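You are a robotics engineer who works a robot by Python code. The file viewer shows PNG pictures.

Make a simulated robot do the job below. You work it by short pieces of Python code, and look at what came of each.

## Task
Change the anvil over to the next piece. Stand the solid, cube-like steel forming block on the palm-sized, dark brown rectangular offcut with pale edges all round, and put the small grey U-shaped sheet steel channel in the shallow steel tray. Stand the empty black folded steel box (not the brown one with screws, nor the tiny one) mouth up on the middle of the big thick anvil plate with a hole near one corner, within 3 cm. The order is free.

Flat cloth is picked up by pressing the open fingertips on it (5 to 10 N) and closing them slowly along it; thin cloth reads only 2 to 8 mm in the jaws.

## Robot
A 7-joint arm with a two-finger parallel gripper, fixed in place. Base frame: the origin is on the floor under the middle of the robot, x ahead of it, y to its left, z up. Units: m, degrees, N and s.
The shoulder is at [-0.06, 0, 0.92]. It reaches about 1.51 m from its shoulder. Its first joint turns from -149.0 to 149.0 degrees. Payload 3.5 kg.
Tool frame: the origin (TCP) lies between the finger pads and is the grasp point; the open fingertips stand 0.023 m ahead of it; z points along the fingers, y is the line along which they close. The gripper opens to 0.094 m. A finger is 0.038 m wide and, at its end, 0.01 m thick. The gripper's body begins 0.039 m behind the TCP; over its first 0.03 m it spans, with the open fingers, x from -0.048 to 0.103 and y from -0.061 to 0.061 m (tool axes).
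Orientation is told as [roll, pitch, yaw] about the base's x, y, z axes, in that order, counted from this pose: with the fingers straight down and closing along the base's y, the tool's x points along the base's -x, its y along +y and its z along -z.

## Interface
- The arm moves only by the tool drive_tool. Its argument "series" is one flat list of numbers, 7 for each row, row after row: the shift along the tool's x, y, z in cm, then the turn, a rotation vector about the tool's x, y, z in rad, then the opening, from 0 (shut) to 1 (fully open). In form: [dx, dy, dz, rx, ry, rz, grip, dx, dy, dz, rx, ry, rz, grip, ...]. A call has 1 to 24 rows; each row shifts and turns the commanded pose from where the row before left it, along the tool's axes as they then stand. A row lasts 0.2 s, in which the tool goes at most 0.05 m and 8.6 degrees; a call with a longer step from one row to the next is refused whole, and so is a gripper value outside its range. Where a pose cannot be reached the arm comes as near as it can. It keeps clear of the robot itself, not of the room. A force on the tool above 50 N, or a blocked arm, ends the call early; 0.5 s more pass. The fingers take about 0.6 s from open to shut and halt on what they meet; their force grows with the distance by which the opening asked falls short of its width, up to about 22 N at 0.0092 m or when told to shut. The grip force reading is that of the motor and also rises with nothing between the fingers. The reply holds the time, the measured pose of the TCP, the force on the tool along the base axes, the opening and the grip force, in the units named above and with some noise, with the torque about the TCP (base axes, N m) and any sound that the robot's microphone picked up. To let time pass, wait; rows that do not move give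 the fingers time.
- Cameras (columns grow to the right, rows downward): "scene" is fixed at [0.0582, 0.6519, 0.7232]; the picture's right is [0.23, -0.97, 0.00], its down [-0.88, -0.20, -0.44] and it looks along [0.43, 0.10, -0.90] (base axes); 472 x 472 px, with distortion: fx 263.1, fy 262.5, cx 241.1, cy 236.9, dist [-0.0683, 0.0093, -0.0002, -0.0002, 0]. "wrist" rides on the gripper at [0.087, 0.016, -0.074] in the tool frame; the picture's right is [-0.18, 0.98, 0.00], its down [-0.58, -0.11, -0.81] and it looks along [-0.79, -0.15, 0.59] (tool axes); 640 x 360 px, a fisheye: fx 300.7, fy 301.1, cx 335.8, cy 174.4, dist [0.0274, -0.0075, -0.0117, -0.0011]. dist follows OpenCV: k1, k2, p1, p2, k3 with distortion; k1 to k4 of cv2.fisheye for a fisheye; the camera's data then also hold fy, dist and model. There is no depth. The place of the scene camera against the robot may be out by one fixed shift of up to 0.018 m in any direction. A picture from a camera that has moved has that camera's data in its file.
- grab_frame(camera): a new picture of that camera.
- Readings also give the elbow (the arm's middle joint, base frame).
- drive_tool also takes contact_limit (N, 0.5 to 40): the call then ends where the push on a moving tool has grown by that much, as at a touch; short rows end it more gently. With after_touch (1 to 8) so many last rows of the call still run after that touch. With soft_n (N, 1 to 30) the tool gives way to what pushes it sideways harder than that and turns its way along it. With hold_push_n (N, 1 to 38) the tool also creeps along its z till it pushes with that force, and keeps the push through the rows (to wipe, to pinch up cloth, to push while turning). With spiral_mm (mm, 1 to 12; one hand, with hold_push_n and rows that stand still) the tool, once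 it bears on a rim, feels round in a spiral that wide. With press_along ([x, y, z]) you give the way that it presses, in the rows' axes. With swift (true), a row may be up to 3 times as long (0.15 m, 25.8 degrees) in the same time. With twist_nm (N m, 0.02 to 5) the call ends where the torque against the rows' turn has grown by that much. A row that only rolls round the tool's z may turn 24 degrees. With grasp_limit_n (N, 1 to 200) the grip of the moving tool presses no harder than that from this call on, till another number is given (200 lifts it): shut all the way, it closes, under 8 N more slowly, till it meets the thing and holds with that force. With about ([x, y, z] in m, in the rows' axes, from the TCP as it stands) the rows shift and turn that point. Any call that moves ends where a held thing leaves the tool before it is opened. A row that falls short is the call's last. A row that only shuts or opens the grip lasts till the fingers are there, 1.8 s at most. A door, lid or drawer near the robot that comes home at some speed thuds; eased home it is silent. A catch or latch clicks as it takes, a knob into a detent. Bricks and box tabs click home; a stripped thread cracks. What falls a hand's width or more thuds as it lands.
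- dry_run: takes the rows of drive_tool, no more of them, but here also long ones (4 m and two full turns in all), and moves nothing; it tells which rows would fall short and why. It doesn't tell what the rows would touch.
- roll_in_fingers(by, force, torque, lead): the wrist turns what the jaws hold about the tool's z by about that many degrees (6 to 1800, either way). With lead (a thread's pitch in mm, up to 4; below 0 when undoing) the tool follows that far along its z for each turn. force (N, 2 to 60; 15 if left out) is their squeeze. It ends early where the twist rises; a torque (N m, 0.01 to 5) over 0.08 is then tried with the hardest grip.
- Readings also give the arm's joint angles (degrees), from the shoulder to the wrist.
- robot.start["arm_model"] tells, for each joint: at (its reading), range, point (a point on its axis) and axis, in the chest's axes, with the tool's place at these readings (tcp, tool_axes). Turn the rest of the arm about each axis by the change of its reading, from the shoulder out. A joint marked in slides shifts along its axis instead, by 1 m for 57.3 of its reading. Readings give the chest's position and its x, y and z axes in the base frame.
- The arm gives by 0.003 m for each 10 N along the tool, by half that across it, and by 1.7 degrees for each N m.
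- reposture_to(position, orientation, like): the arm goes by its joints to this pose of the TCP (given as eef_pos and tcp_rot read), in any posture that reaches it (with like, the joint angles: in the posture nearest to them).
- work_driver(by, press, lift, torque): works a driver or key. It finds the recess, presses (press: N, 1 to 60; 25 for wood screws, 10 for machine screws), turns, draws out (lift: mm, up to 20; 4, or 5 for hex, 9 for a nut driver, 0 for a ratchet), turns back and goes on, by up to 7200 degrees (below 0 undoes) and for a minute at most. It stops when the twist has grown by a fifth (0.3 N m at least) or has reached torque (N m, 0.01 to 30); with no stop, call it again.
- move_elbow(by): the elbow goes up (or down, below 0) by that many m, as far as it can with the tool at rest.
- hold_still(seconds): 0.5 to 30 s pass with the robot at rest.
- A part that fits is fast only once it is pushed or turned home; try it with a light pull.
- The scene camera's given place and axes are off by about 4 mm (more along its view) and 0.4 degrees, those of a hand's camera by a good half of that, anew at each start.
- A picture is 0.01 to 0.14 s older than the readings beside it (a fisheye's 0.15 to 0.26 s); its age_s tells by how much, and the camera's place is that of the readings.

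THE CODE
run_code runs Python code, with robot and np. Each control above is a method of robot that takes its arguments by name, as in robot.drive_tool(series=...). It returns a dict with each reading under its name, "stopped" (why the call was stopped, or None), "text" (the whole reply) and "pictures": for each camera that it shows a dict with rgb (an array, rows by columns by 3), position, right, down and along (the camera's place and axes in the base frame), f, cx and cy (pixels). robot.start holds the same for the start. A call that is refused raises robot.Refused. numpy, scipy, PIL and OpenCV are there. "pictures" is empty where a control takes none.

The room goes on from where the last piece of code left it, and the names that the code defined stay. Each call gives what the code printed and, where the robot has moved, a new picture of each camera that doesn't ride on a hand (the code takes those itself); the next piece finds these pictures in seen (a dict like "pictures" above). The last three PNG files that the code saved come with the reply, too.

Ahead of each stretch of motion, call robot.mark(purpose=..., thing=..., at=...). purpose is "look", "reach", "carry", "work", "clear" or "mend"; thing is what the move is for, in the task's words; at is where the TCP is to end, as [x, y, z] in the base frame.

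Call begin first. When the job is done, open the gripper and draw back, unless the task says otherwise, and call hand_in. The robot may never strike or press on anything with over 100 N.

Request:
begin()

```text
The code runs in /workdir/runs/start0.
time_s: 0.0
eef_pos: [0.52, 0.7302, 0.2952]
tcp_rot: [-0.1, 0.0, 0.0]
wrist_force: [0.7, 0.3, -0.3]
torque: [0.0, 0.01, 0.02]
grip_width: 0.0939
gripper_force: 0.1
joint angles: [-51.5, 64.2, 12.8, 15.6, 0.0, -64.1, 51.5]
elbow: [0.4636, 0.6574, 0.5106]
chest position: [-0.0598, 0.0028, 0.9182]
chest axes: [[1.0, 0.0, 0.0003], [0.0, 1.0, -0.0014], [-0.0003, 0.0014, 1.0]]
at 0 s; pictures: scene
```

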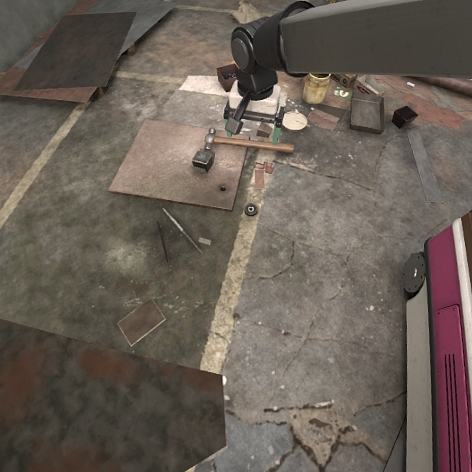

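```python
from PIL import Image
import cv2
print(robot.start.keys())
print({k:v for k,v in robot.start.items() if k not in('pictures',)})
s=robot.grab_frame(camera='scene')['pictures']['scene']
w=robot.grab_frame(camera='wrist')['pictures']['wrist']
print({k:v for k,v in s.items() if k!='rgb'})
print({k:v for k,v in w.items() if k!='rgb'})
Image.fromarray(s['rgb']).resize((1416,1416),Image.LANCZOS).save('s.png')
Image.fromarray(w['rgb']).resize((1280,720),Image.LANCZOS).save('w.png')
Image.fromarray(s['rgb'][40:240,170:450]).resize((1680,1200),Image.LANCZOS).save('s2.png')
```

```text
dict_keys(['stopped', 'text', 'time_s', 'eef_pos', 'tcp_rot', 'wrist_force', 'torque', 'grip_width', 'gripper_force', 'joint angles', 'elbow', 'chest position', 'chest axes', 'pictures', 'arm_model'])
{'stopped': None, 'text': 'time_s: 0.0\neef_pos: [0.52, 0.7302, 0.2952]\ntcp_rot: [-0.1, 0.0, 0.0]\nwrist_force: [0.7, 0.3, -0.3]\ntorque: [0.0, 0.01, 0.02]\ngrip_width: 0.0939\ngripper_force: 0.1\njoint angles: [-51.5, 64.2, 12.8, 15.6, 0.0, -64.1, 51.5]\nelbow: [0.4636, 0.6574, 0.5106]\nchest position: [-0.0598, 0.0028, 0.9182]\nchest axes: [[1.0, 0.0, 0.0003], [0.0, 1.0, -0.0014], [-0.0003, 0.0014, 1.0]]', 'time_s': 0.0, 'eef_pos': [0.52, 0.7302, 0.2952], 'tcp_rot': [-0.1, 0.0, 0.0], 'wrist_force': [0.7, 0.3, -0.3], 'torque': [0.0, 0.01, 0.02], 'grip_width': 0.0939, 'gripper_force': 0.1, 'joint angles': [-51.5, 64.2, 12.8, 15.6, 0.0, -64.1, 51.5], 'elbow': [0.4636, 0.6574, 0.5106], 'chest position': [-0.0598, 0.0028, 0.9182], 'chest axes': [[1.0, 0.0, 0.0003], [0.0, 1.0, -0.0014], [-0.0003, 0.0014, 1.0]], 'arm_model': {'at': [-51.52, 64.17, 12.82, 15.57, 0.01, -64.15, 51.5], 'range': [[-147.0, 147.0], [38.0, 138.0], [0.0, 23.0], [0.0, 23.0], [-164.0, 164.0], [-115.0, 115.0], [-172.0, 172.0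]], 'point': [[0.0003, -0.0011, -0.1291], [0.0003, -0.0013, 0.0009], [0.3608, 0.4527, -0.279], [0.5242, 0.6584, -0.4059], [0.5242, 0.6584, -0.4059], [0.5802, 0.7289, -0.4494], [0.5802, 0.7291, -0.5144]], 'axis': [[-0.0003, 0.0014, -1.0], [0.7828, -0.6223, -0.0011], [0.56, 0.7052, -0.4349], [0.56, 0.7052, -0.4349], [0.56, 0.7052, -0.4349], [0.7827, -0.6224, -0.0013], [-0.0002, 0.0018, -1.0]], 'slides': [False, False, True, True, False, False, False], 'tcp': [0.5801, 0.7293, -0.6214], 'tool_axes': [[-1.0, -0.0001, 0.0002], [-0.0001, 1.0, 0.0018], [-0.0002, 0.0018, -1.0]]}}
{'position': array([0.0582, 0.6519, 0.7232]), 'right': array([ 0.2253, -0.9743,  0.    ]), 'down': array([-0.8767, -0.2027, -0.4363]), 'along': array([ 0.4251,  0.0983, -0.8998]), 'f': 263.1, 'cx': 241.1, 'cy': 236.9, 'fy': 262.5, 'dist': array([-0.0683,  0.0093, -0.0002, -0.0002,  0.    ]), 'model': 'radial', 'age_s': 0.029}
{'position': array([0.4322, 0.7458, 0.3684]), 'right': array([ 0.1833,  0.983 , -0.0012]), 'down': array([ 0.581 , -0.1073,  0.8069]), 'along': array([ 0.793 , -0.1485, -0.5908]), 'f': 300.7, 'cx': 335.8, 'cy': 174.4, 'fy': 301.1, 'dist': array([ 0.0274, -0.0075, -0.0117, -0.0011]), 'model': 'fisheye', 'age_s': 0.161}
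at 0 s; pictures: s.png, w.png, s2.png
```

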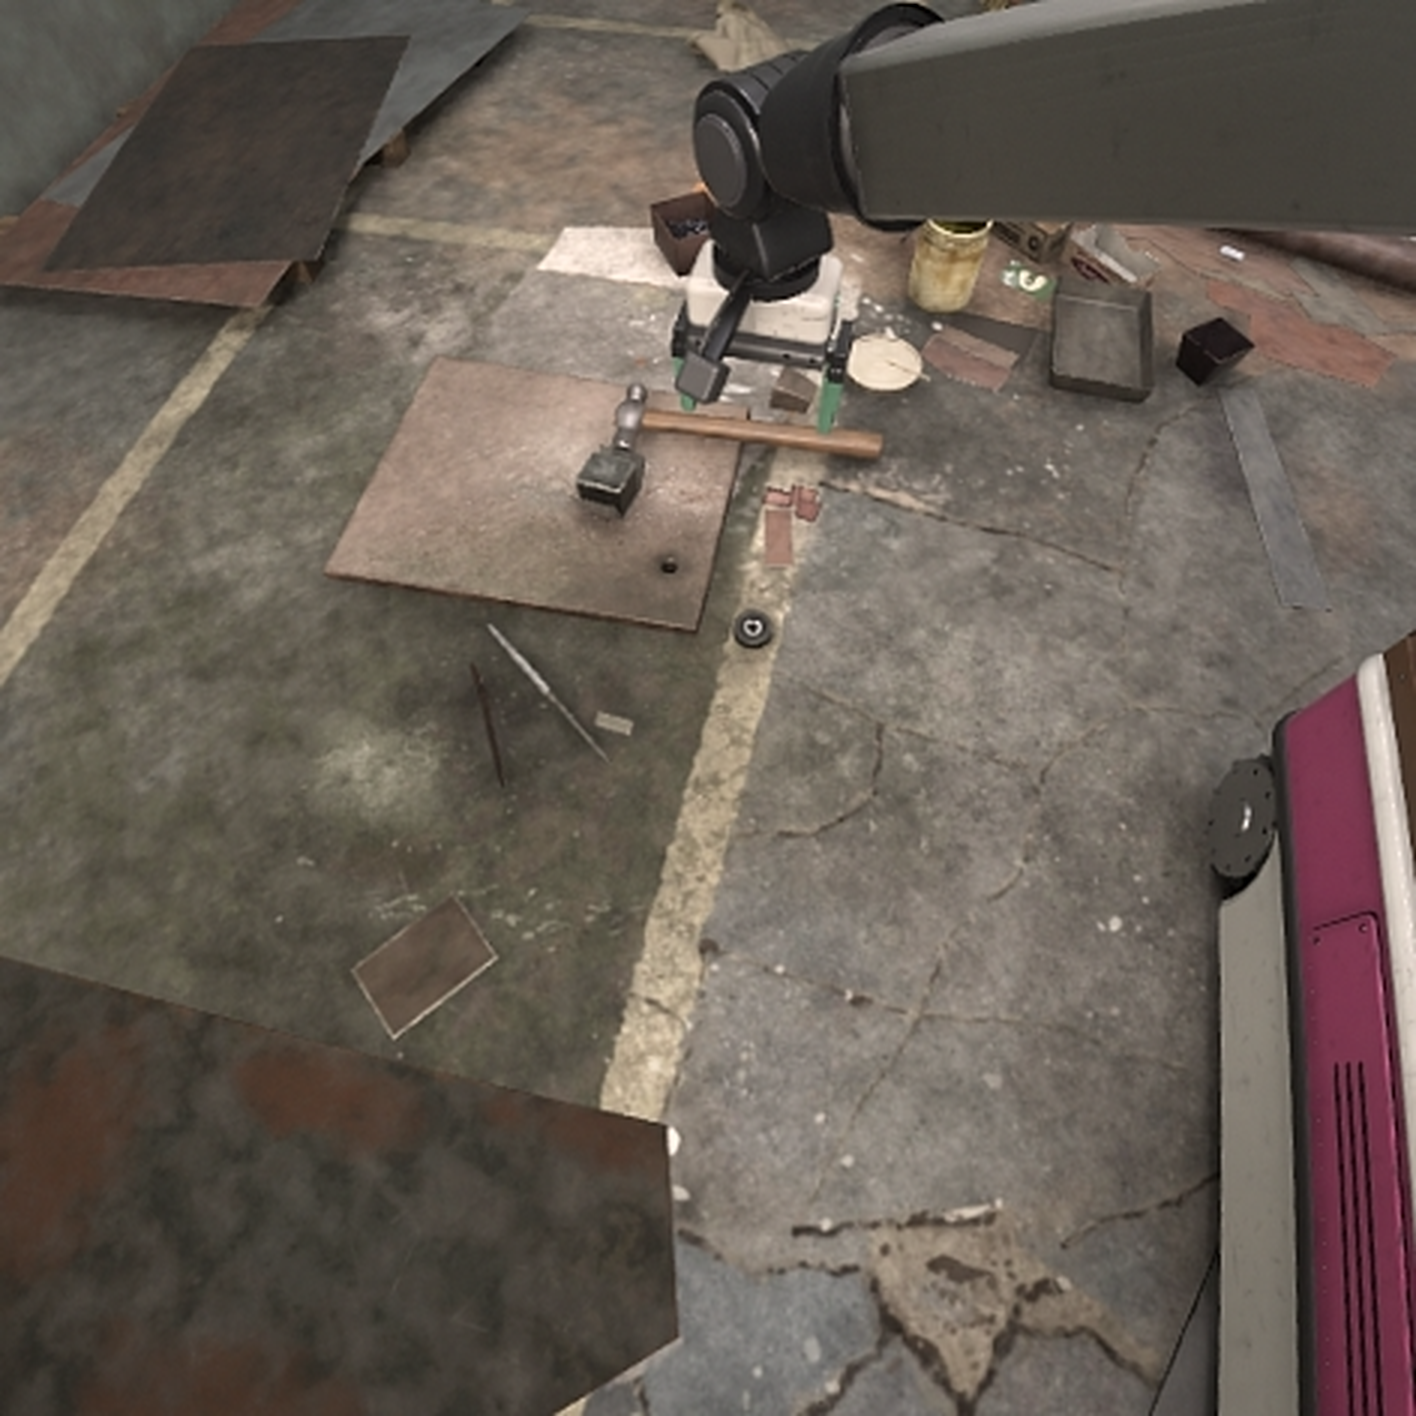

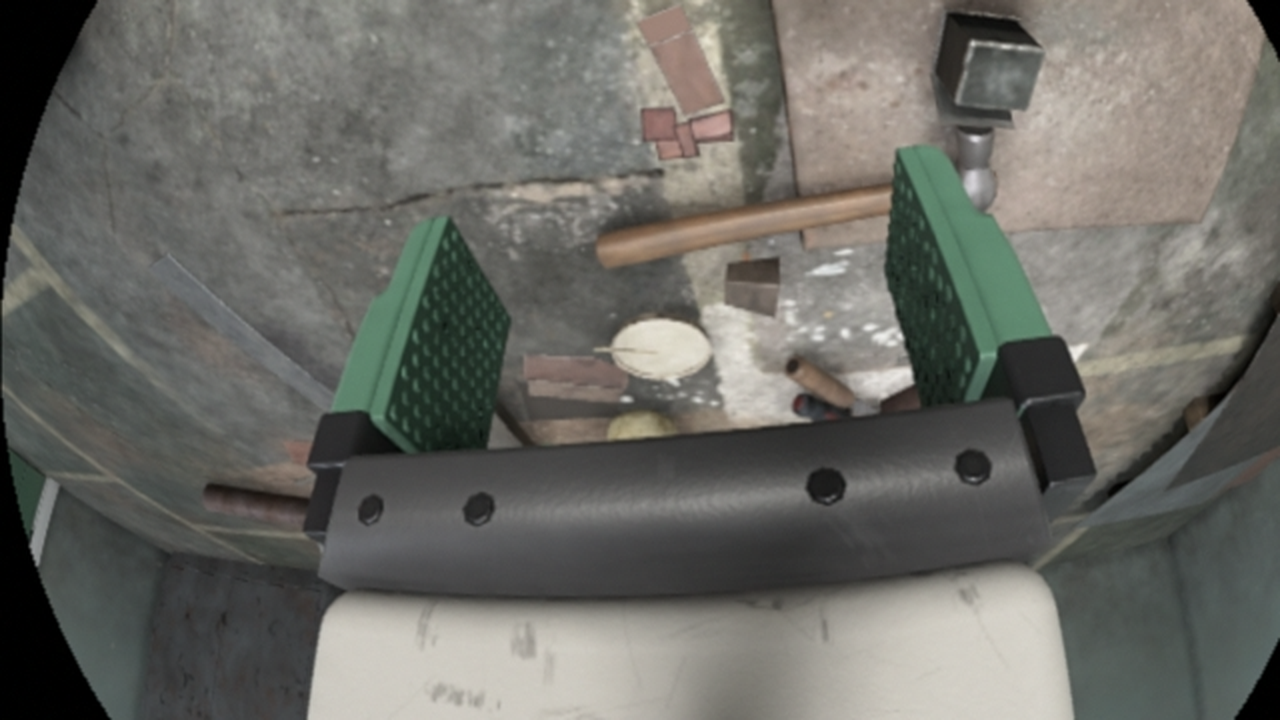

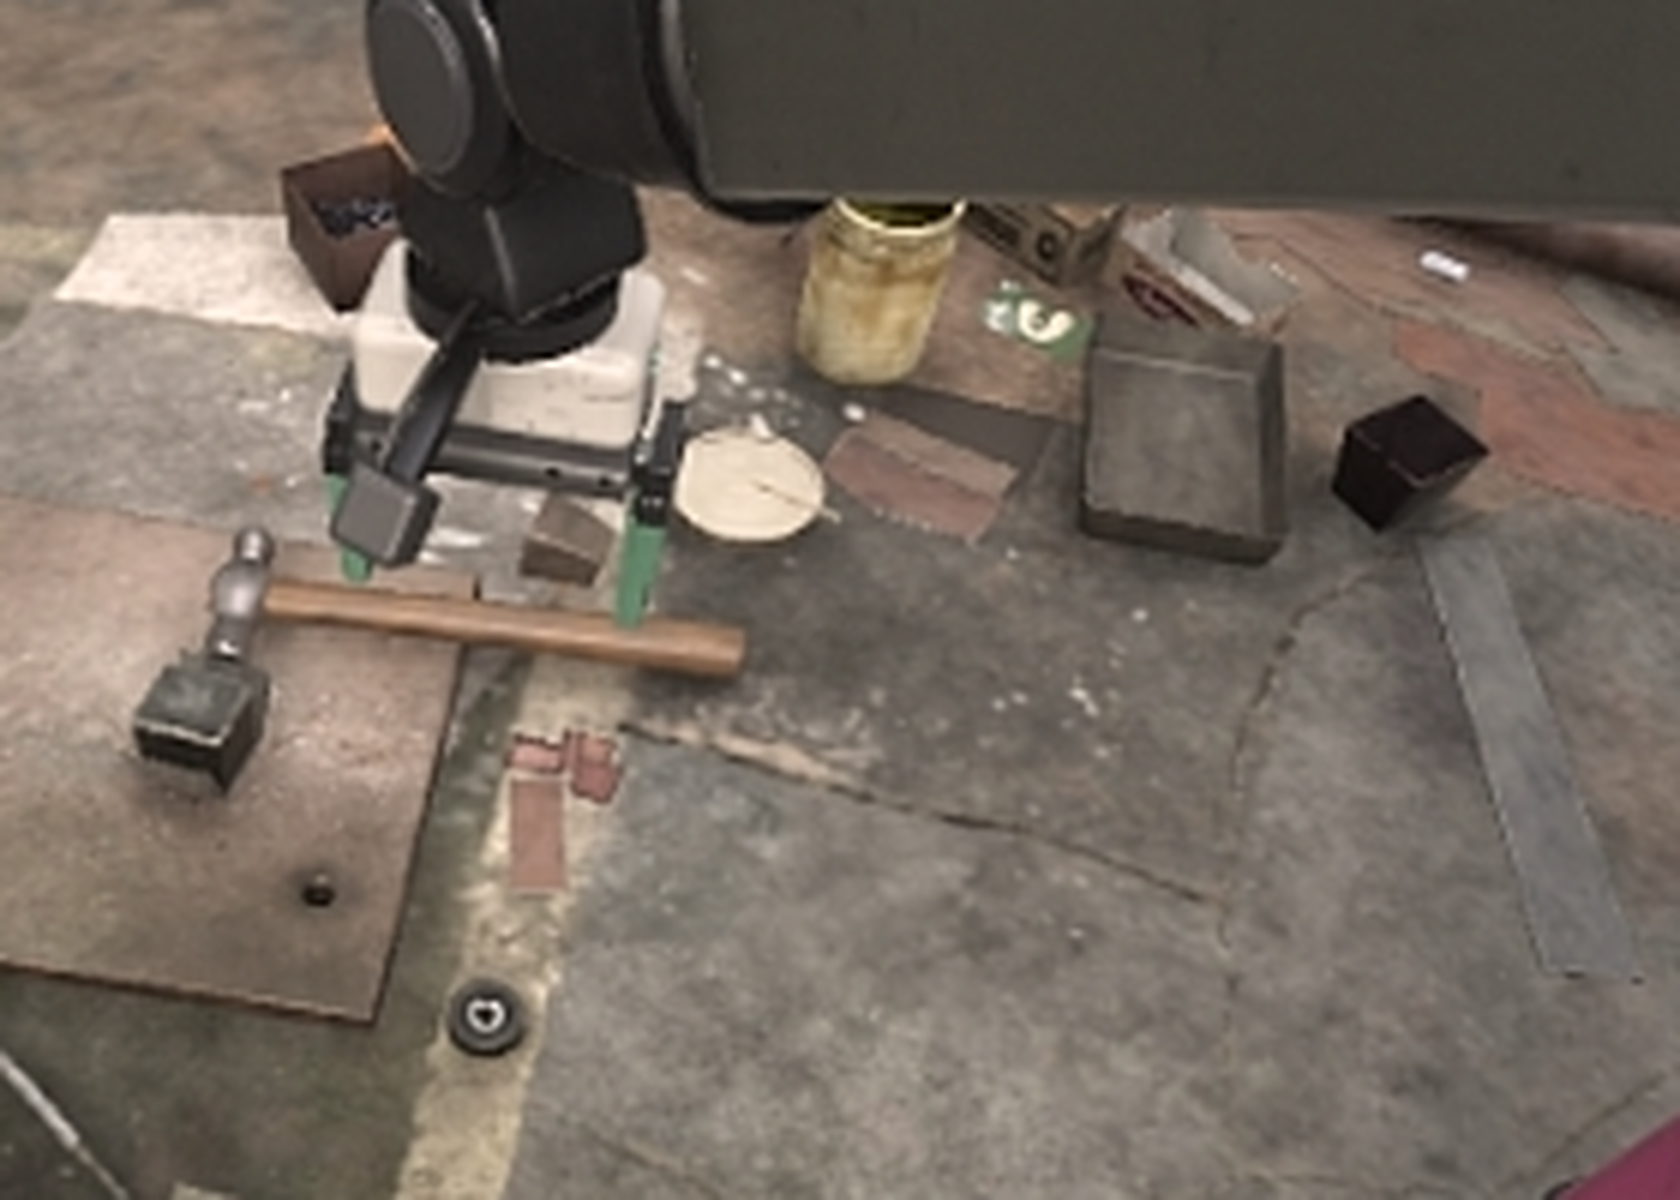

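```python
def grab(cam,n=6):
    ps=[robot.grab_frame(camera=cam)['pictures'][cam] for i in range(n)]
    p=dict(ps[-1]); p['rgb']=np.mean([q['rgb'].astype(float) for q in ps],0).round().astype(np.uint8)
    for k in ('position','right','down','along'):
        p[k]=np.mean([q[k] for q in ps],0)
    return p
def K(p): return np.array([[p['f'],0,p['cx']],[0,p['fy'],p['cy']],[0,0,1.]])
def Rm(p): return np.array([p['right'],p['down'],p['along']]).T
def ray(p,u,v):
    pt=np.array([[[u,v]]],float)
    if p['model']=='fisheye':
        xd=(u-p['cx'])/p['f']; yd=(v-p['cy'])/p['fy']; td=np.hypot(xd,yd); t=td
        k=p['dist']
        for i in range(50): t=td/(1+k[0]*t**2+k[1]*t**4+k[2]*t**6+k[3]*t**8)
        d=np.array([xd/td*np.sin(t),yd/td*np.sin(t),np.cos(t)])
    else:
        n=cv2.undistortPoints(pt,K(p),np.array(p['dist']))[0,0]; d=np.array([n[0],n[1],1])
    d=Rm(p)@d
    return d/np.linalg.norm(d)
def hit(p,u,v,z=0):
    d=ray(p,u,v); o=np.array(p['position']); return o+d*(z-o[2])/d[2]
def proj(p,X):
    X=np.atleast_2d(np.array(X,float)); c=(X-p['position'])@Rm(p)
    if p['model']=='fisheye':
        r=np.hypot(c[:,0],c[:,1]); t=np.arctan2(r,c[:,2]); k=p['dist']
        td=t*(1+k[0]*t**2+k[1]*t**4+k[2]*t**6+k[3]*t**8)
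        return np.stack([p['cx']+p['f']*td*c[:,0]/r,p['cy']+p['fy']*td*c[:,1]/r],1)
    return cv2.projectPoints(c,np.zeros(3),np.zeros(3),K(p),np.array(p['dist']))[0][:,0]
def tri(*obs):
    A=np.zeros((3,3));b=np.zeros(3)
    for p,u,v in obs:
        d=ray(p,u,v);M=np.eye(3)-np.outer(d,d);A+=M;b+=M@p['position']
    X=np.linalg.solve(A,b)
    return X,[np.round(proj(p,X)[0]-[u,v],1) for p,u,v in obs]
from PIL import ImageDraw
def crop(p,u0,v0,u1,v1,name,sc=None,gamma=1.0,pts=None,grid=10,lines=None):
    if sc is None: sc=int(min(1400/(u1-u0),1200/(v1-v0)))
    a=p['rgb'][v0:v1,u0:u1]
    a=(255*(a/255.)**gamma).astype(np.uint8)
    im=Image.fromarray(a).resize(((u1-u0)*sc,(v1-v0)*sc),Image.BICUBIC)
    d=ImageDraw.Draw(im)
    f=lambda u,v:((u-u0+.5)*sc,(v-v0+.5)*sc)
    for u in range((u0+grid-1)//grid*grid,u1,grid):
        x,_=f(u,0); d.line([x,0,x,10],fill=(255,255,0)); d.text((x+2,10),str(u),fill=(255,255,0))
    for v in range((v0+grid-1)//grid*grid,v1,grid):
        _,y=f(0,v); d.line([0,y,10,y],fill=(255,255,0)); d.text((12,y-5),str(v),fill=(255,255,0))
    if pts is not None:
        for u,v in proj(p,pts):
            x,y=f(u,v); d.ellipse([x-3,y-3,x+3,y+3],outline=(0,255,255))
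    if lines is not None:
        for A,B in lines:
            q=proj(p,np.linspace(A,B,10)); d.line([f(u,v) for u,v in q],fill=(0,255,255))
    im.save(name); print(name,'scale',sc,'origin',u0,v0)
np.set_printoptions(precision=4,suppress=True)
s0=grab('scene',10); w0=grab('wrist',10)
crop(w0,440,0,560,120,'a.png',gamma=0.7)
crop(s0,180,120,240,180,'b.png',gamma=0.7)
crop(s0,340,80,430,145,'c.png',gamma=0.6)
```

```text
a.png scale 10 origin 440 0
b.png scale 20 origin 180 120
c.png scale 15 origin 340 80
at 0 s; pictures: a.png, b.png, c.png
```

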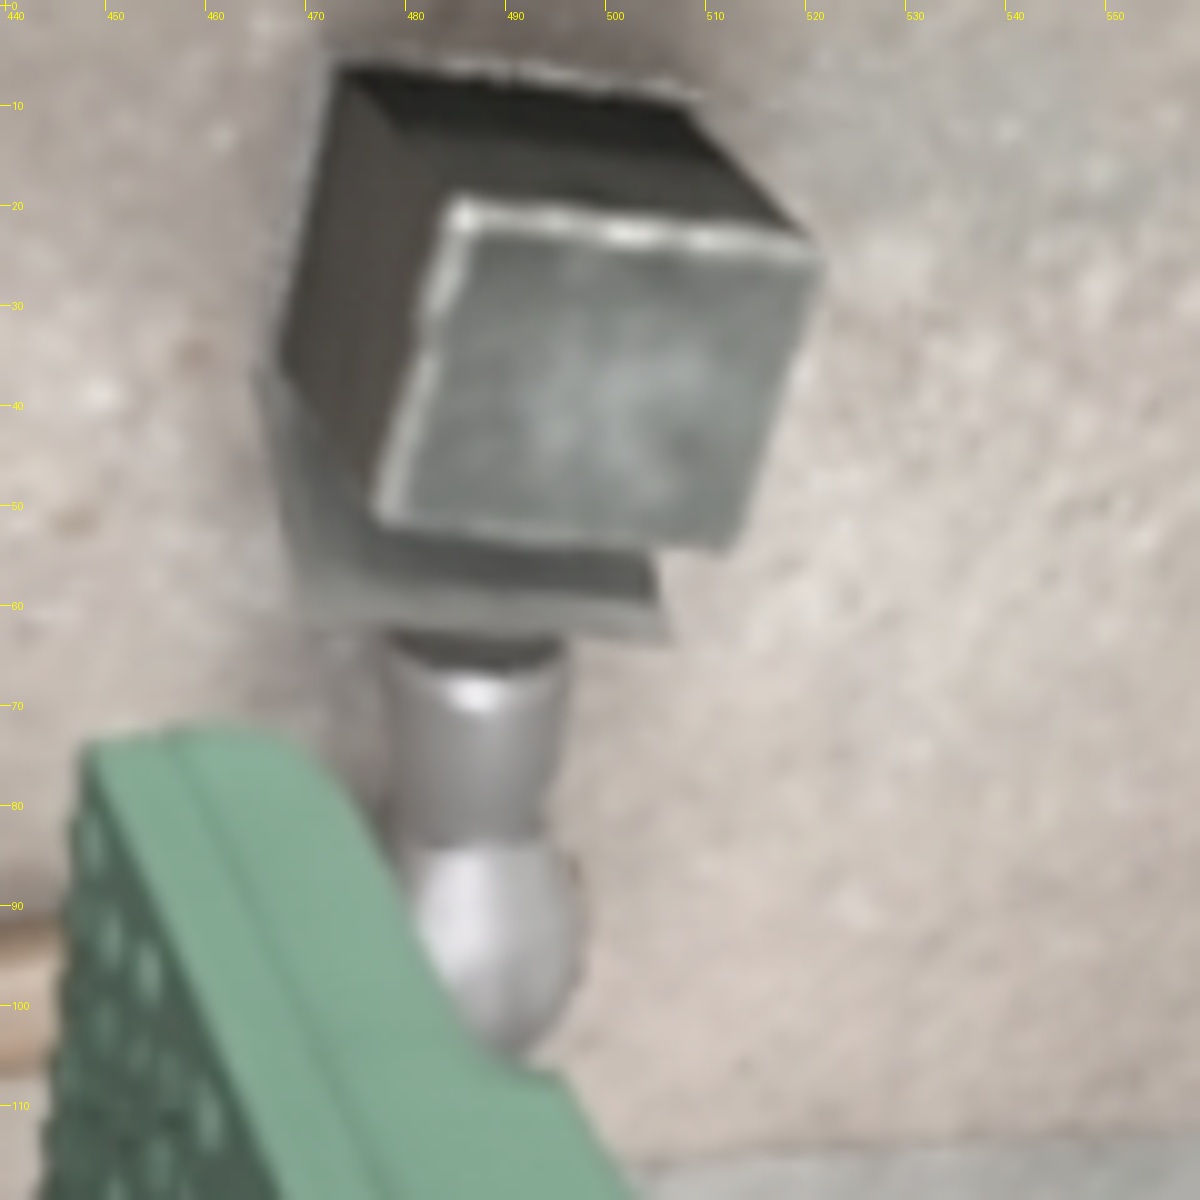

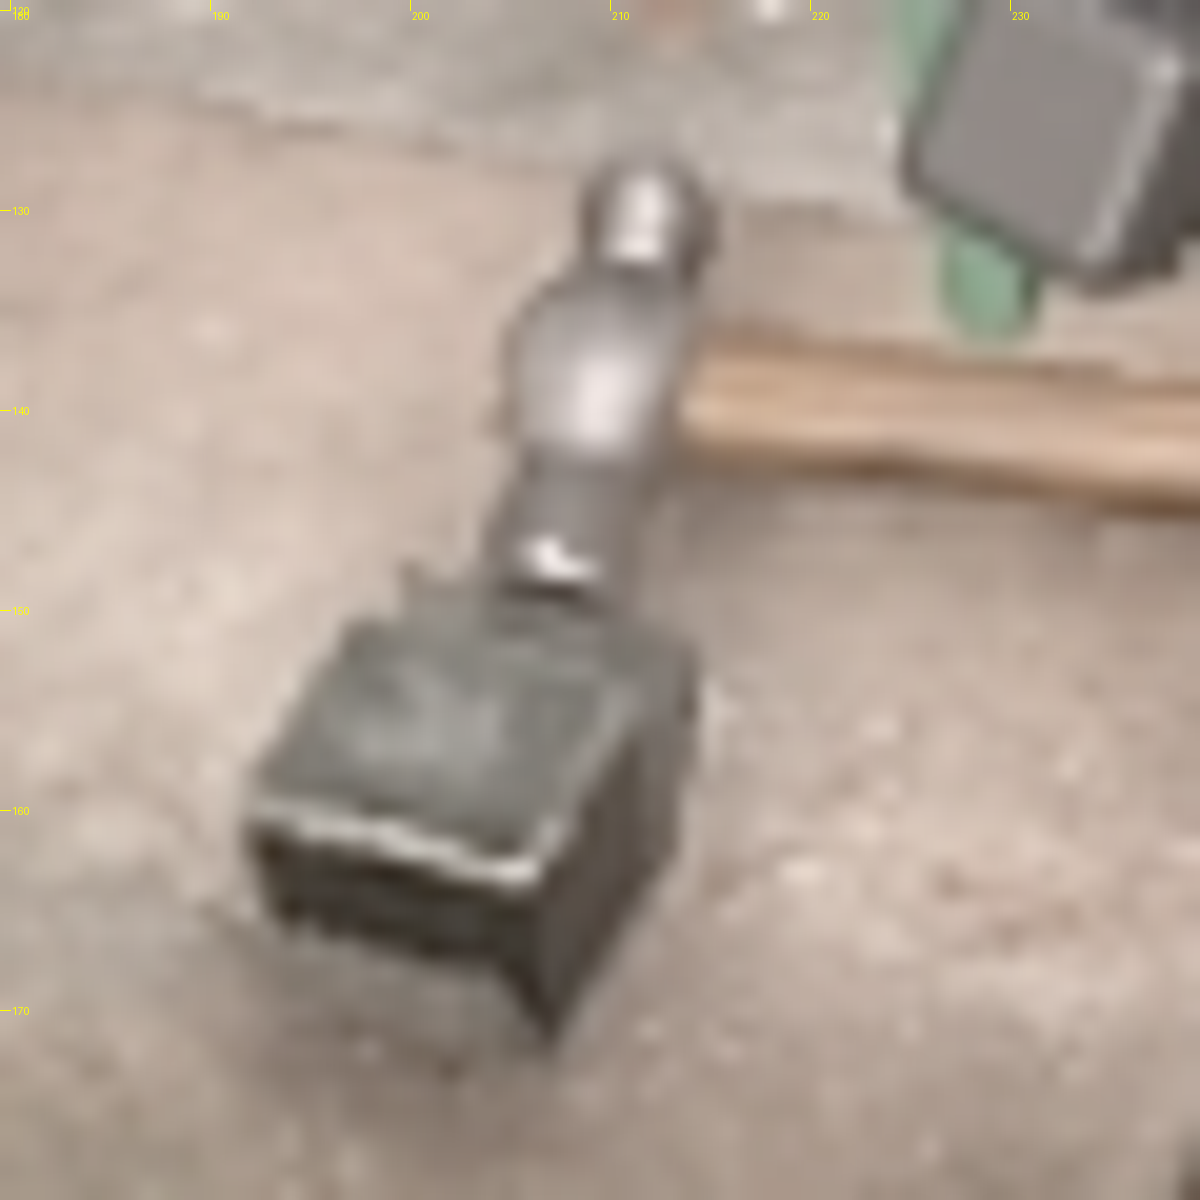

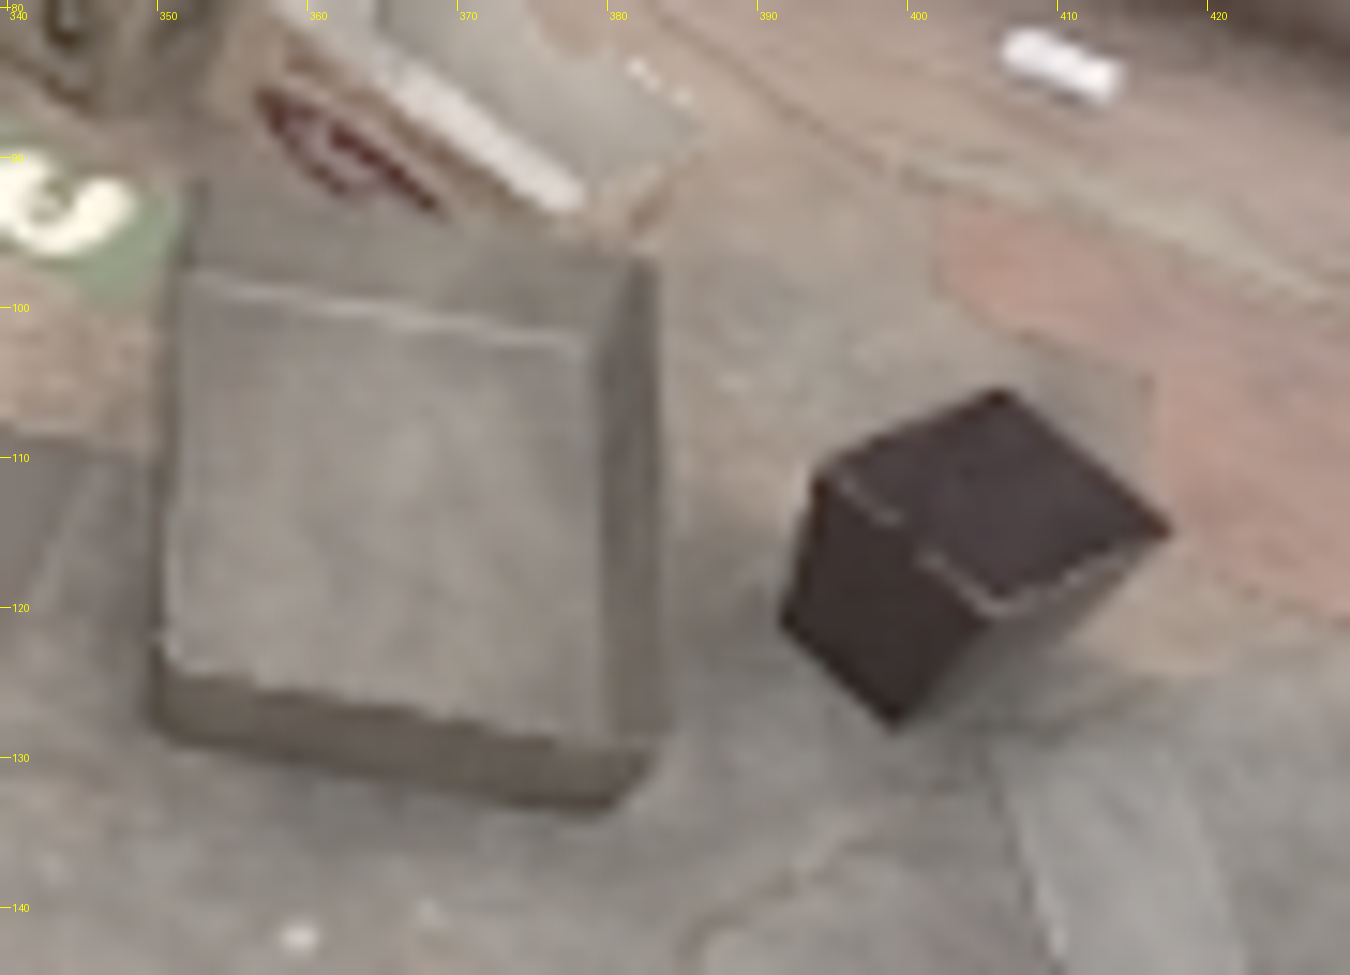

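```python
for a,b in [((485,20),(206.3,163.3)),((522,24.5),(191.5,160)),((512.5,54.5),(197,150.6)),((477,51),(211.3,153.5)),((473,6),(207,172)),((507,64),(199.5,147.8)),((469,61.5),(214.3,152)),((465,36),(213.3,162.5))]:
    print(tri((w0,*a),(s0,*b)))
crop(s0,100,110,310,225,'a.png',gamma=0.8)
crop(w0,280,0,640,220,'b.png',gamma=0.8,grid=20)
crop(s0,105,285,180,360,'c.png',gamma=0.7)
```

```text
(array([0.569 , 0.8747, 0.1013]), [array([5. , 2.3]), array([1.4, 1.2])])
(array([0.586 , 0.9316, 0.0817]), [array([4.3, 3.6]), array([1.2, 1.6])])
(array([0.6289, 0.9274, 0.08  ]), [array([3.9, 3.9]), array([1.1, 1.8])])
(array([0.5999, 0.8658, 0.1124]), [array([5.7, 2.9]), array([1.6, 1.5])])
(array([0.5724, 0.8785, 0.0567]), [array([4.5, 1.4]), array([1.4, 0.9])])
(array([0.6458, 0.9248, 0.076 ]), [array([3.7, 3.9]), array([1.1, 1.8])])
(array([0.6237, 0.8648, 0.0955]), [array([5. , 2.4]), array([1.5, 1.3])])
(array([0.6034, 0.8653, 0.071 ]), [array([4. , 1.3]), array([1.3, 0.8])])
a.png scale 6 origin 100 110
b.png scale 3 origin 280 0
c.png scale 16 origin 105 285
at 0 s; pictures: a.png, b.png, c.png
```

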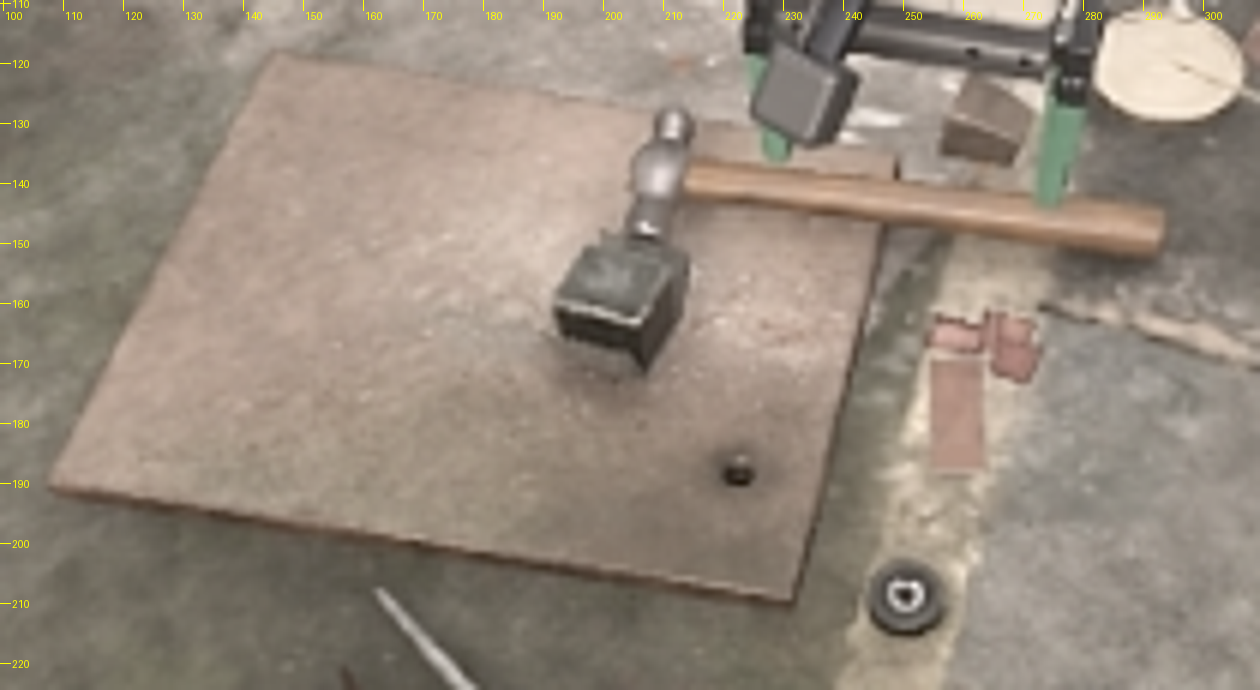

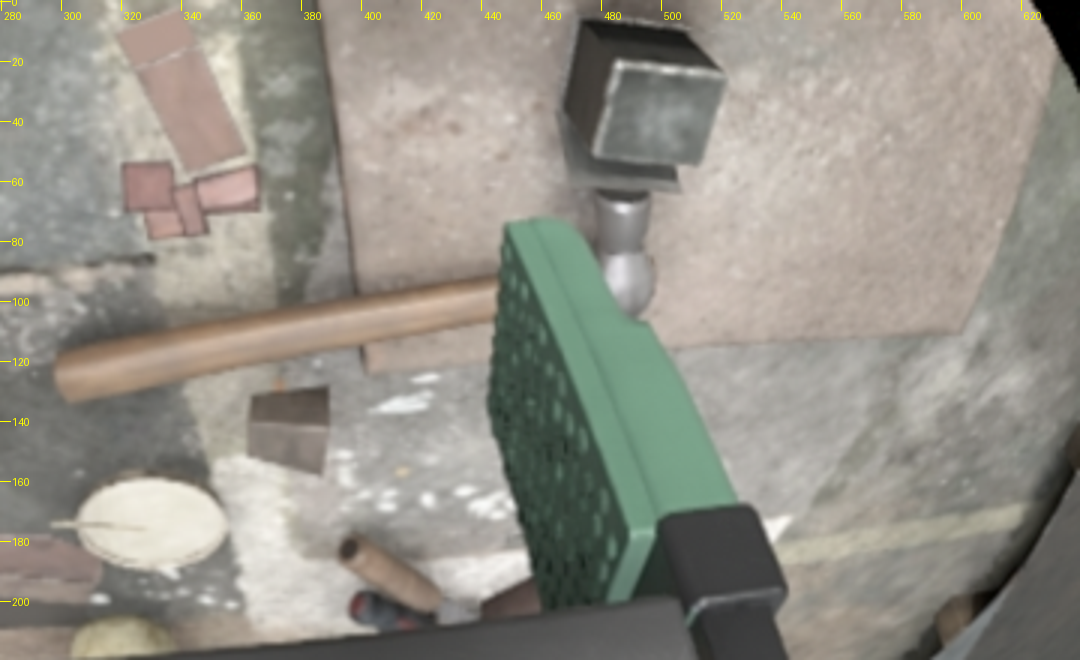

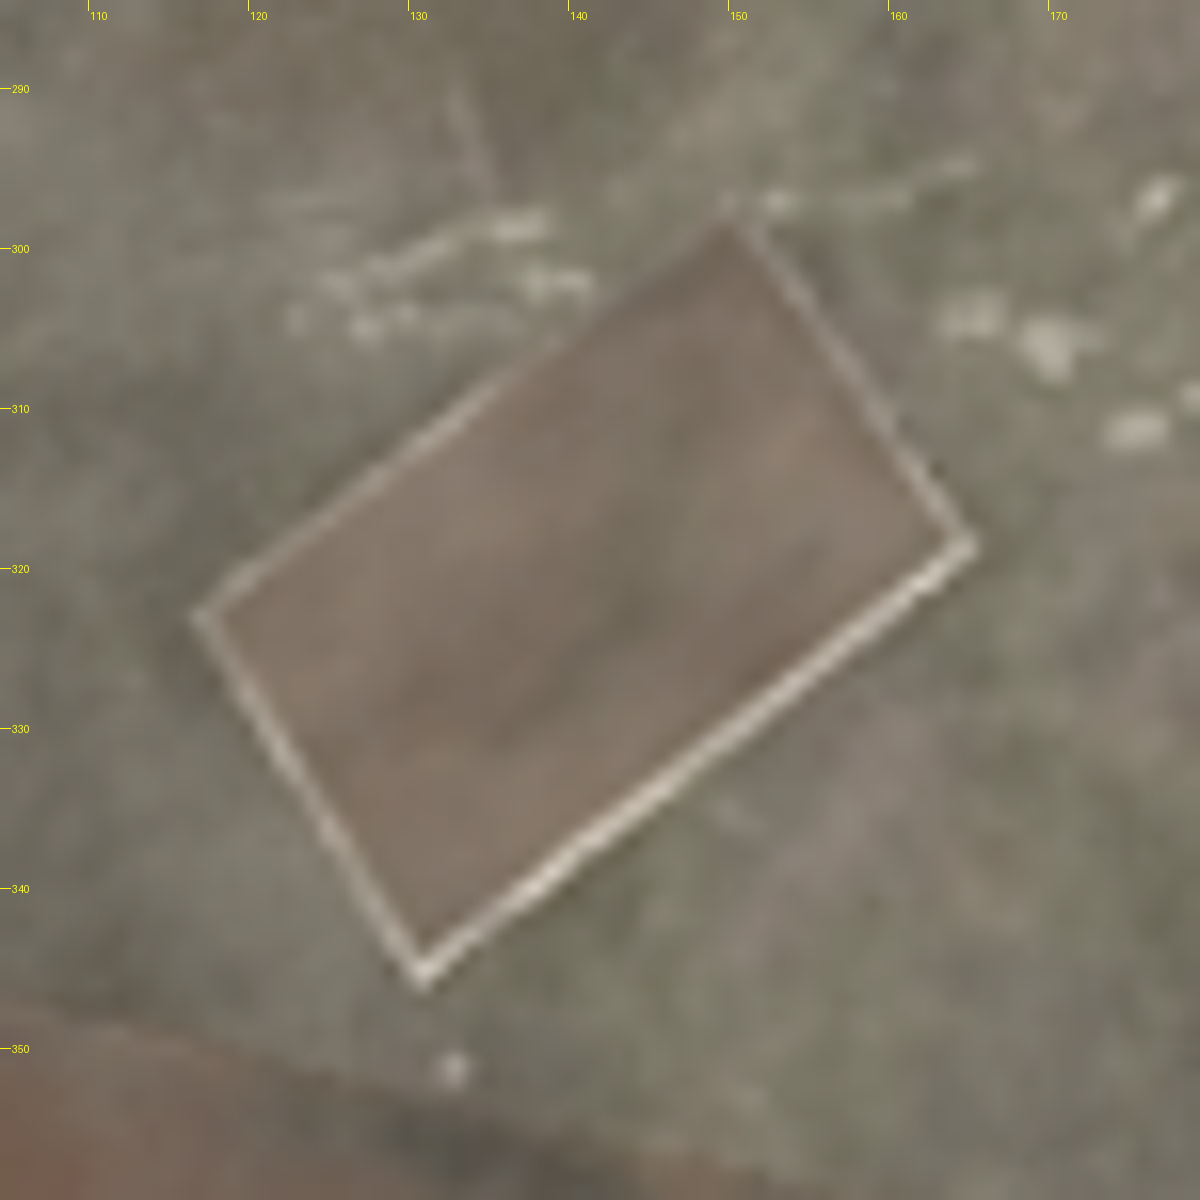

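```python
def ortho(p,x0,x1,y0,y1,z=0,res=0.001):
    xs=np.arange(x1,x0,-res); ys=np.arange(y1,y0,-res)
    X,Y=np.meshgrid(xs,ys,indexing='ij')
    P=np.stack([X.ravel(),Y.ravel(),np.full(X.size,z)],1)
    uv=proj(p,P).reshape(X.shape+(2,)).astype(np.float32)
    return cv2.remap(p['rgb'],uv[...,0],uv[...,1],cv2.INTER_CUBIC)
def orthoim(p,x0,x1,y0,y1,z=0,res=0.001,step=0.05,gamma=0.8):
    a=ortho(p,x0,x1,y0,y1,z,res); a=(255*(a/255.)**gamma).astype(np.uint8)
    im=Image.fromarray(a); d=ImageDraw.Draw(im)
    for x in np.arange(np.ceil(x0/step)*step,x1,step):
        for y in np.arange(np.ceil(y0/step)*step,y1,step):
            r=(x1-x)/res;c=(y1-y)/res
            d.line([c-3,r,c+3,r],fill=(0,255,255));d.line([c,r-3,c,r+3],fill=(0,255,255))
        d.text((2,r-5),'%.3f'%x,fill=(255,255,0))
    for y in np.arange(np.ceil(y0/step)*step,y1,step):
        d.text(((y1-y)/res-10,2),'%.3f'%y,fill=(255,255,0))
    return im
def side(ims,name):
    W=sum(i.width for i in ims);H=max(i.height for i in ims);o=Image.new('RGB',(W,H));x=0
    for i in ims:o.paste(i,(x,0));x+=i.width
    o.save(name)
side([orthoim(s0,0.35,1.1,0.45,1.25),orthoim(w0,0.35,1.1,0.45,1.25)],'a.png')
orthoim(s0,0,1.2,0,1.3).save('b.png')
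tcp=np.array(robot.start['eef_pos'])
pts=[tcp+[dx,dy,-0.023] for dx in(-0.019,0.019) for dy in (-0.057,-0.047,0.047,0.057)]+[w0['position']]
crop(s0,210,80,300,160,'c.png',pts=pts)
```

```text
c.png scale 15 origin 210 80
at 0 s; pictures: a.png, b.png, c.png
```

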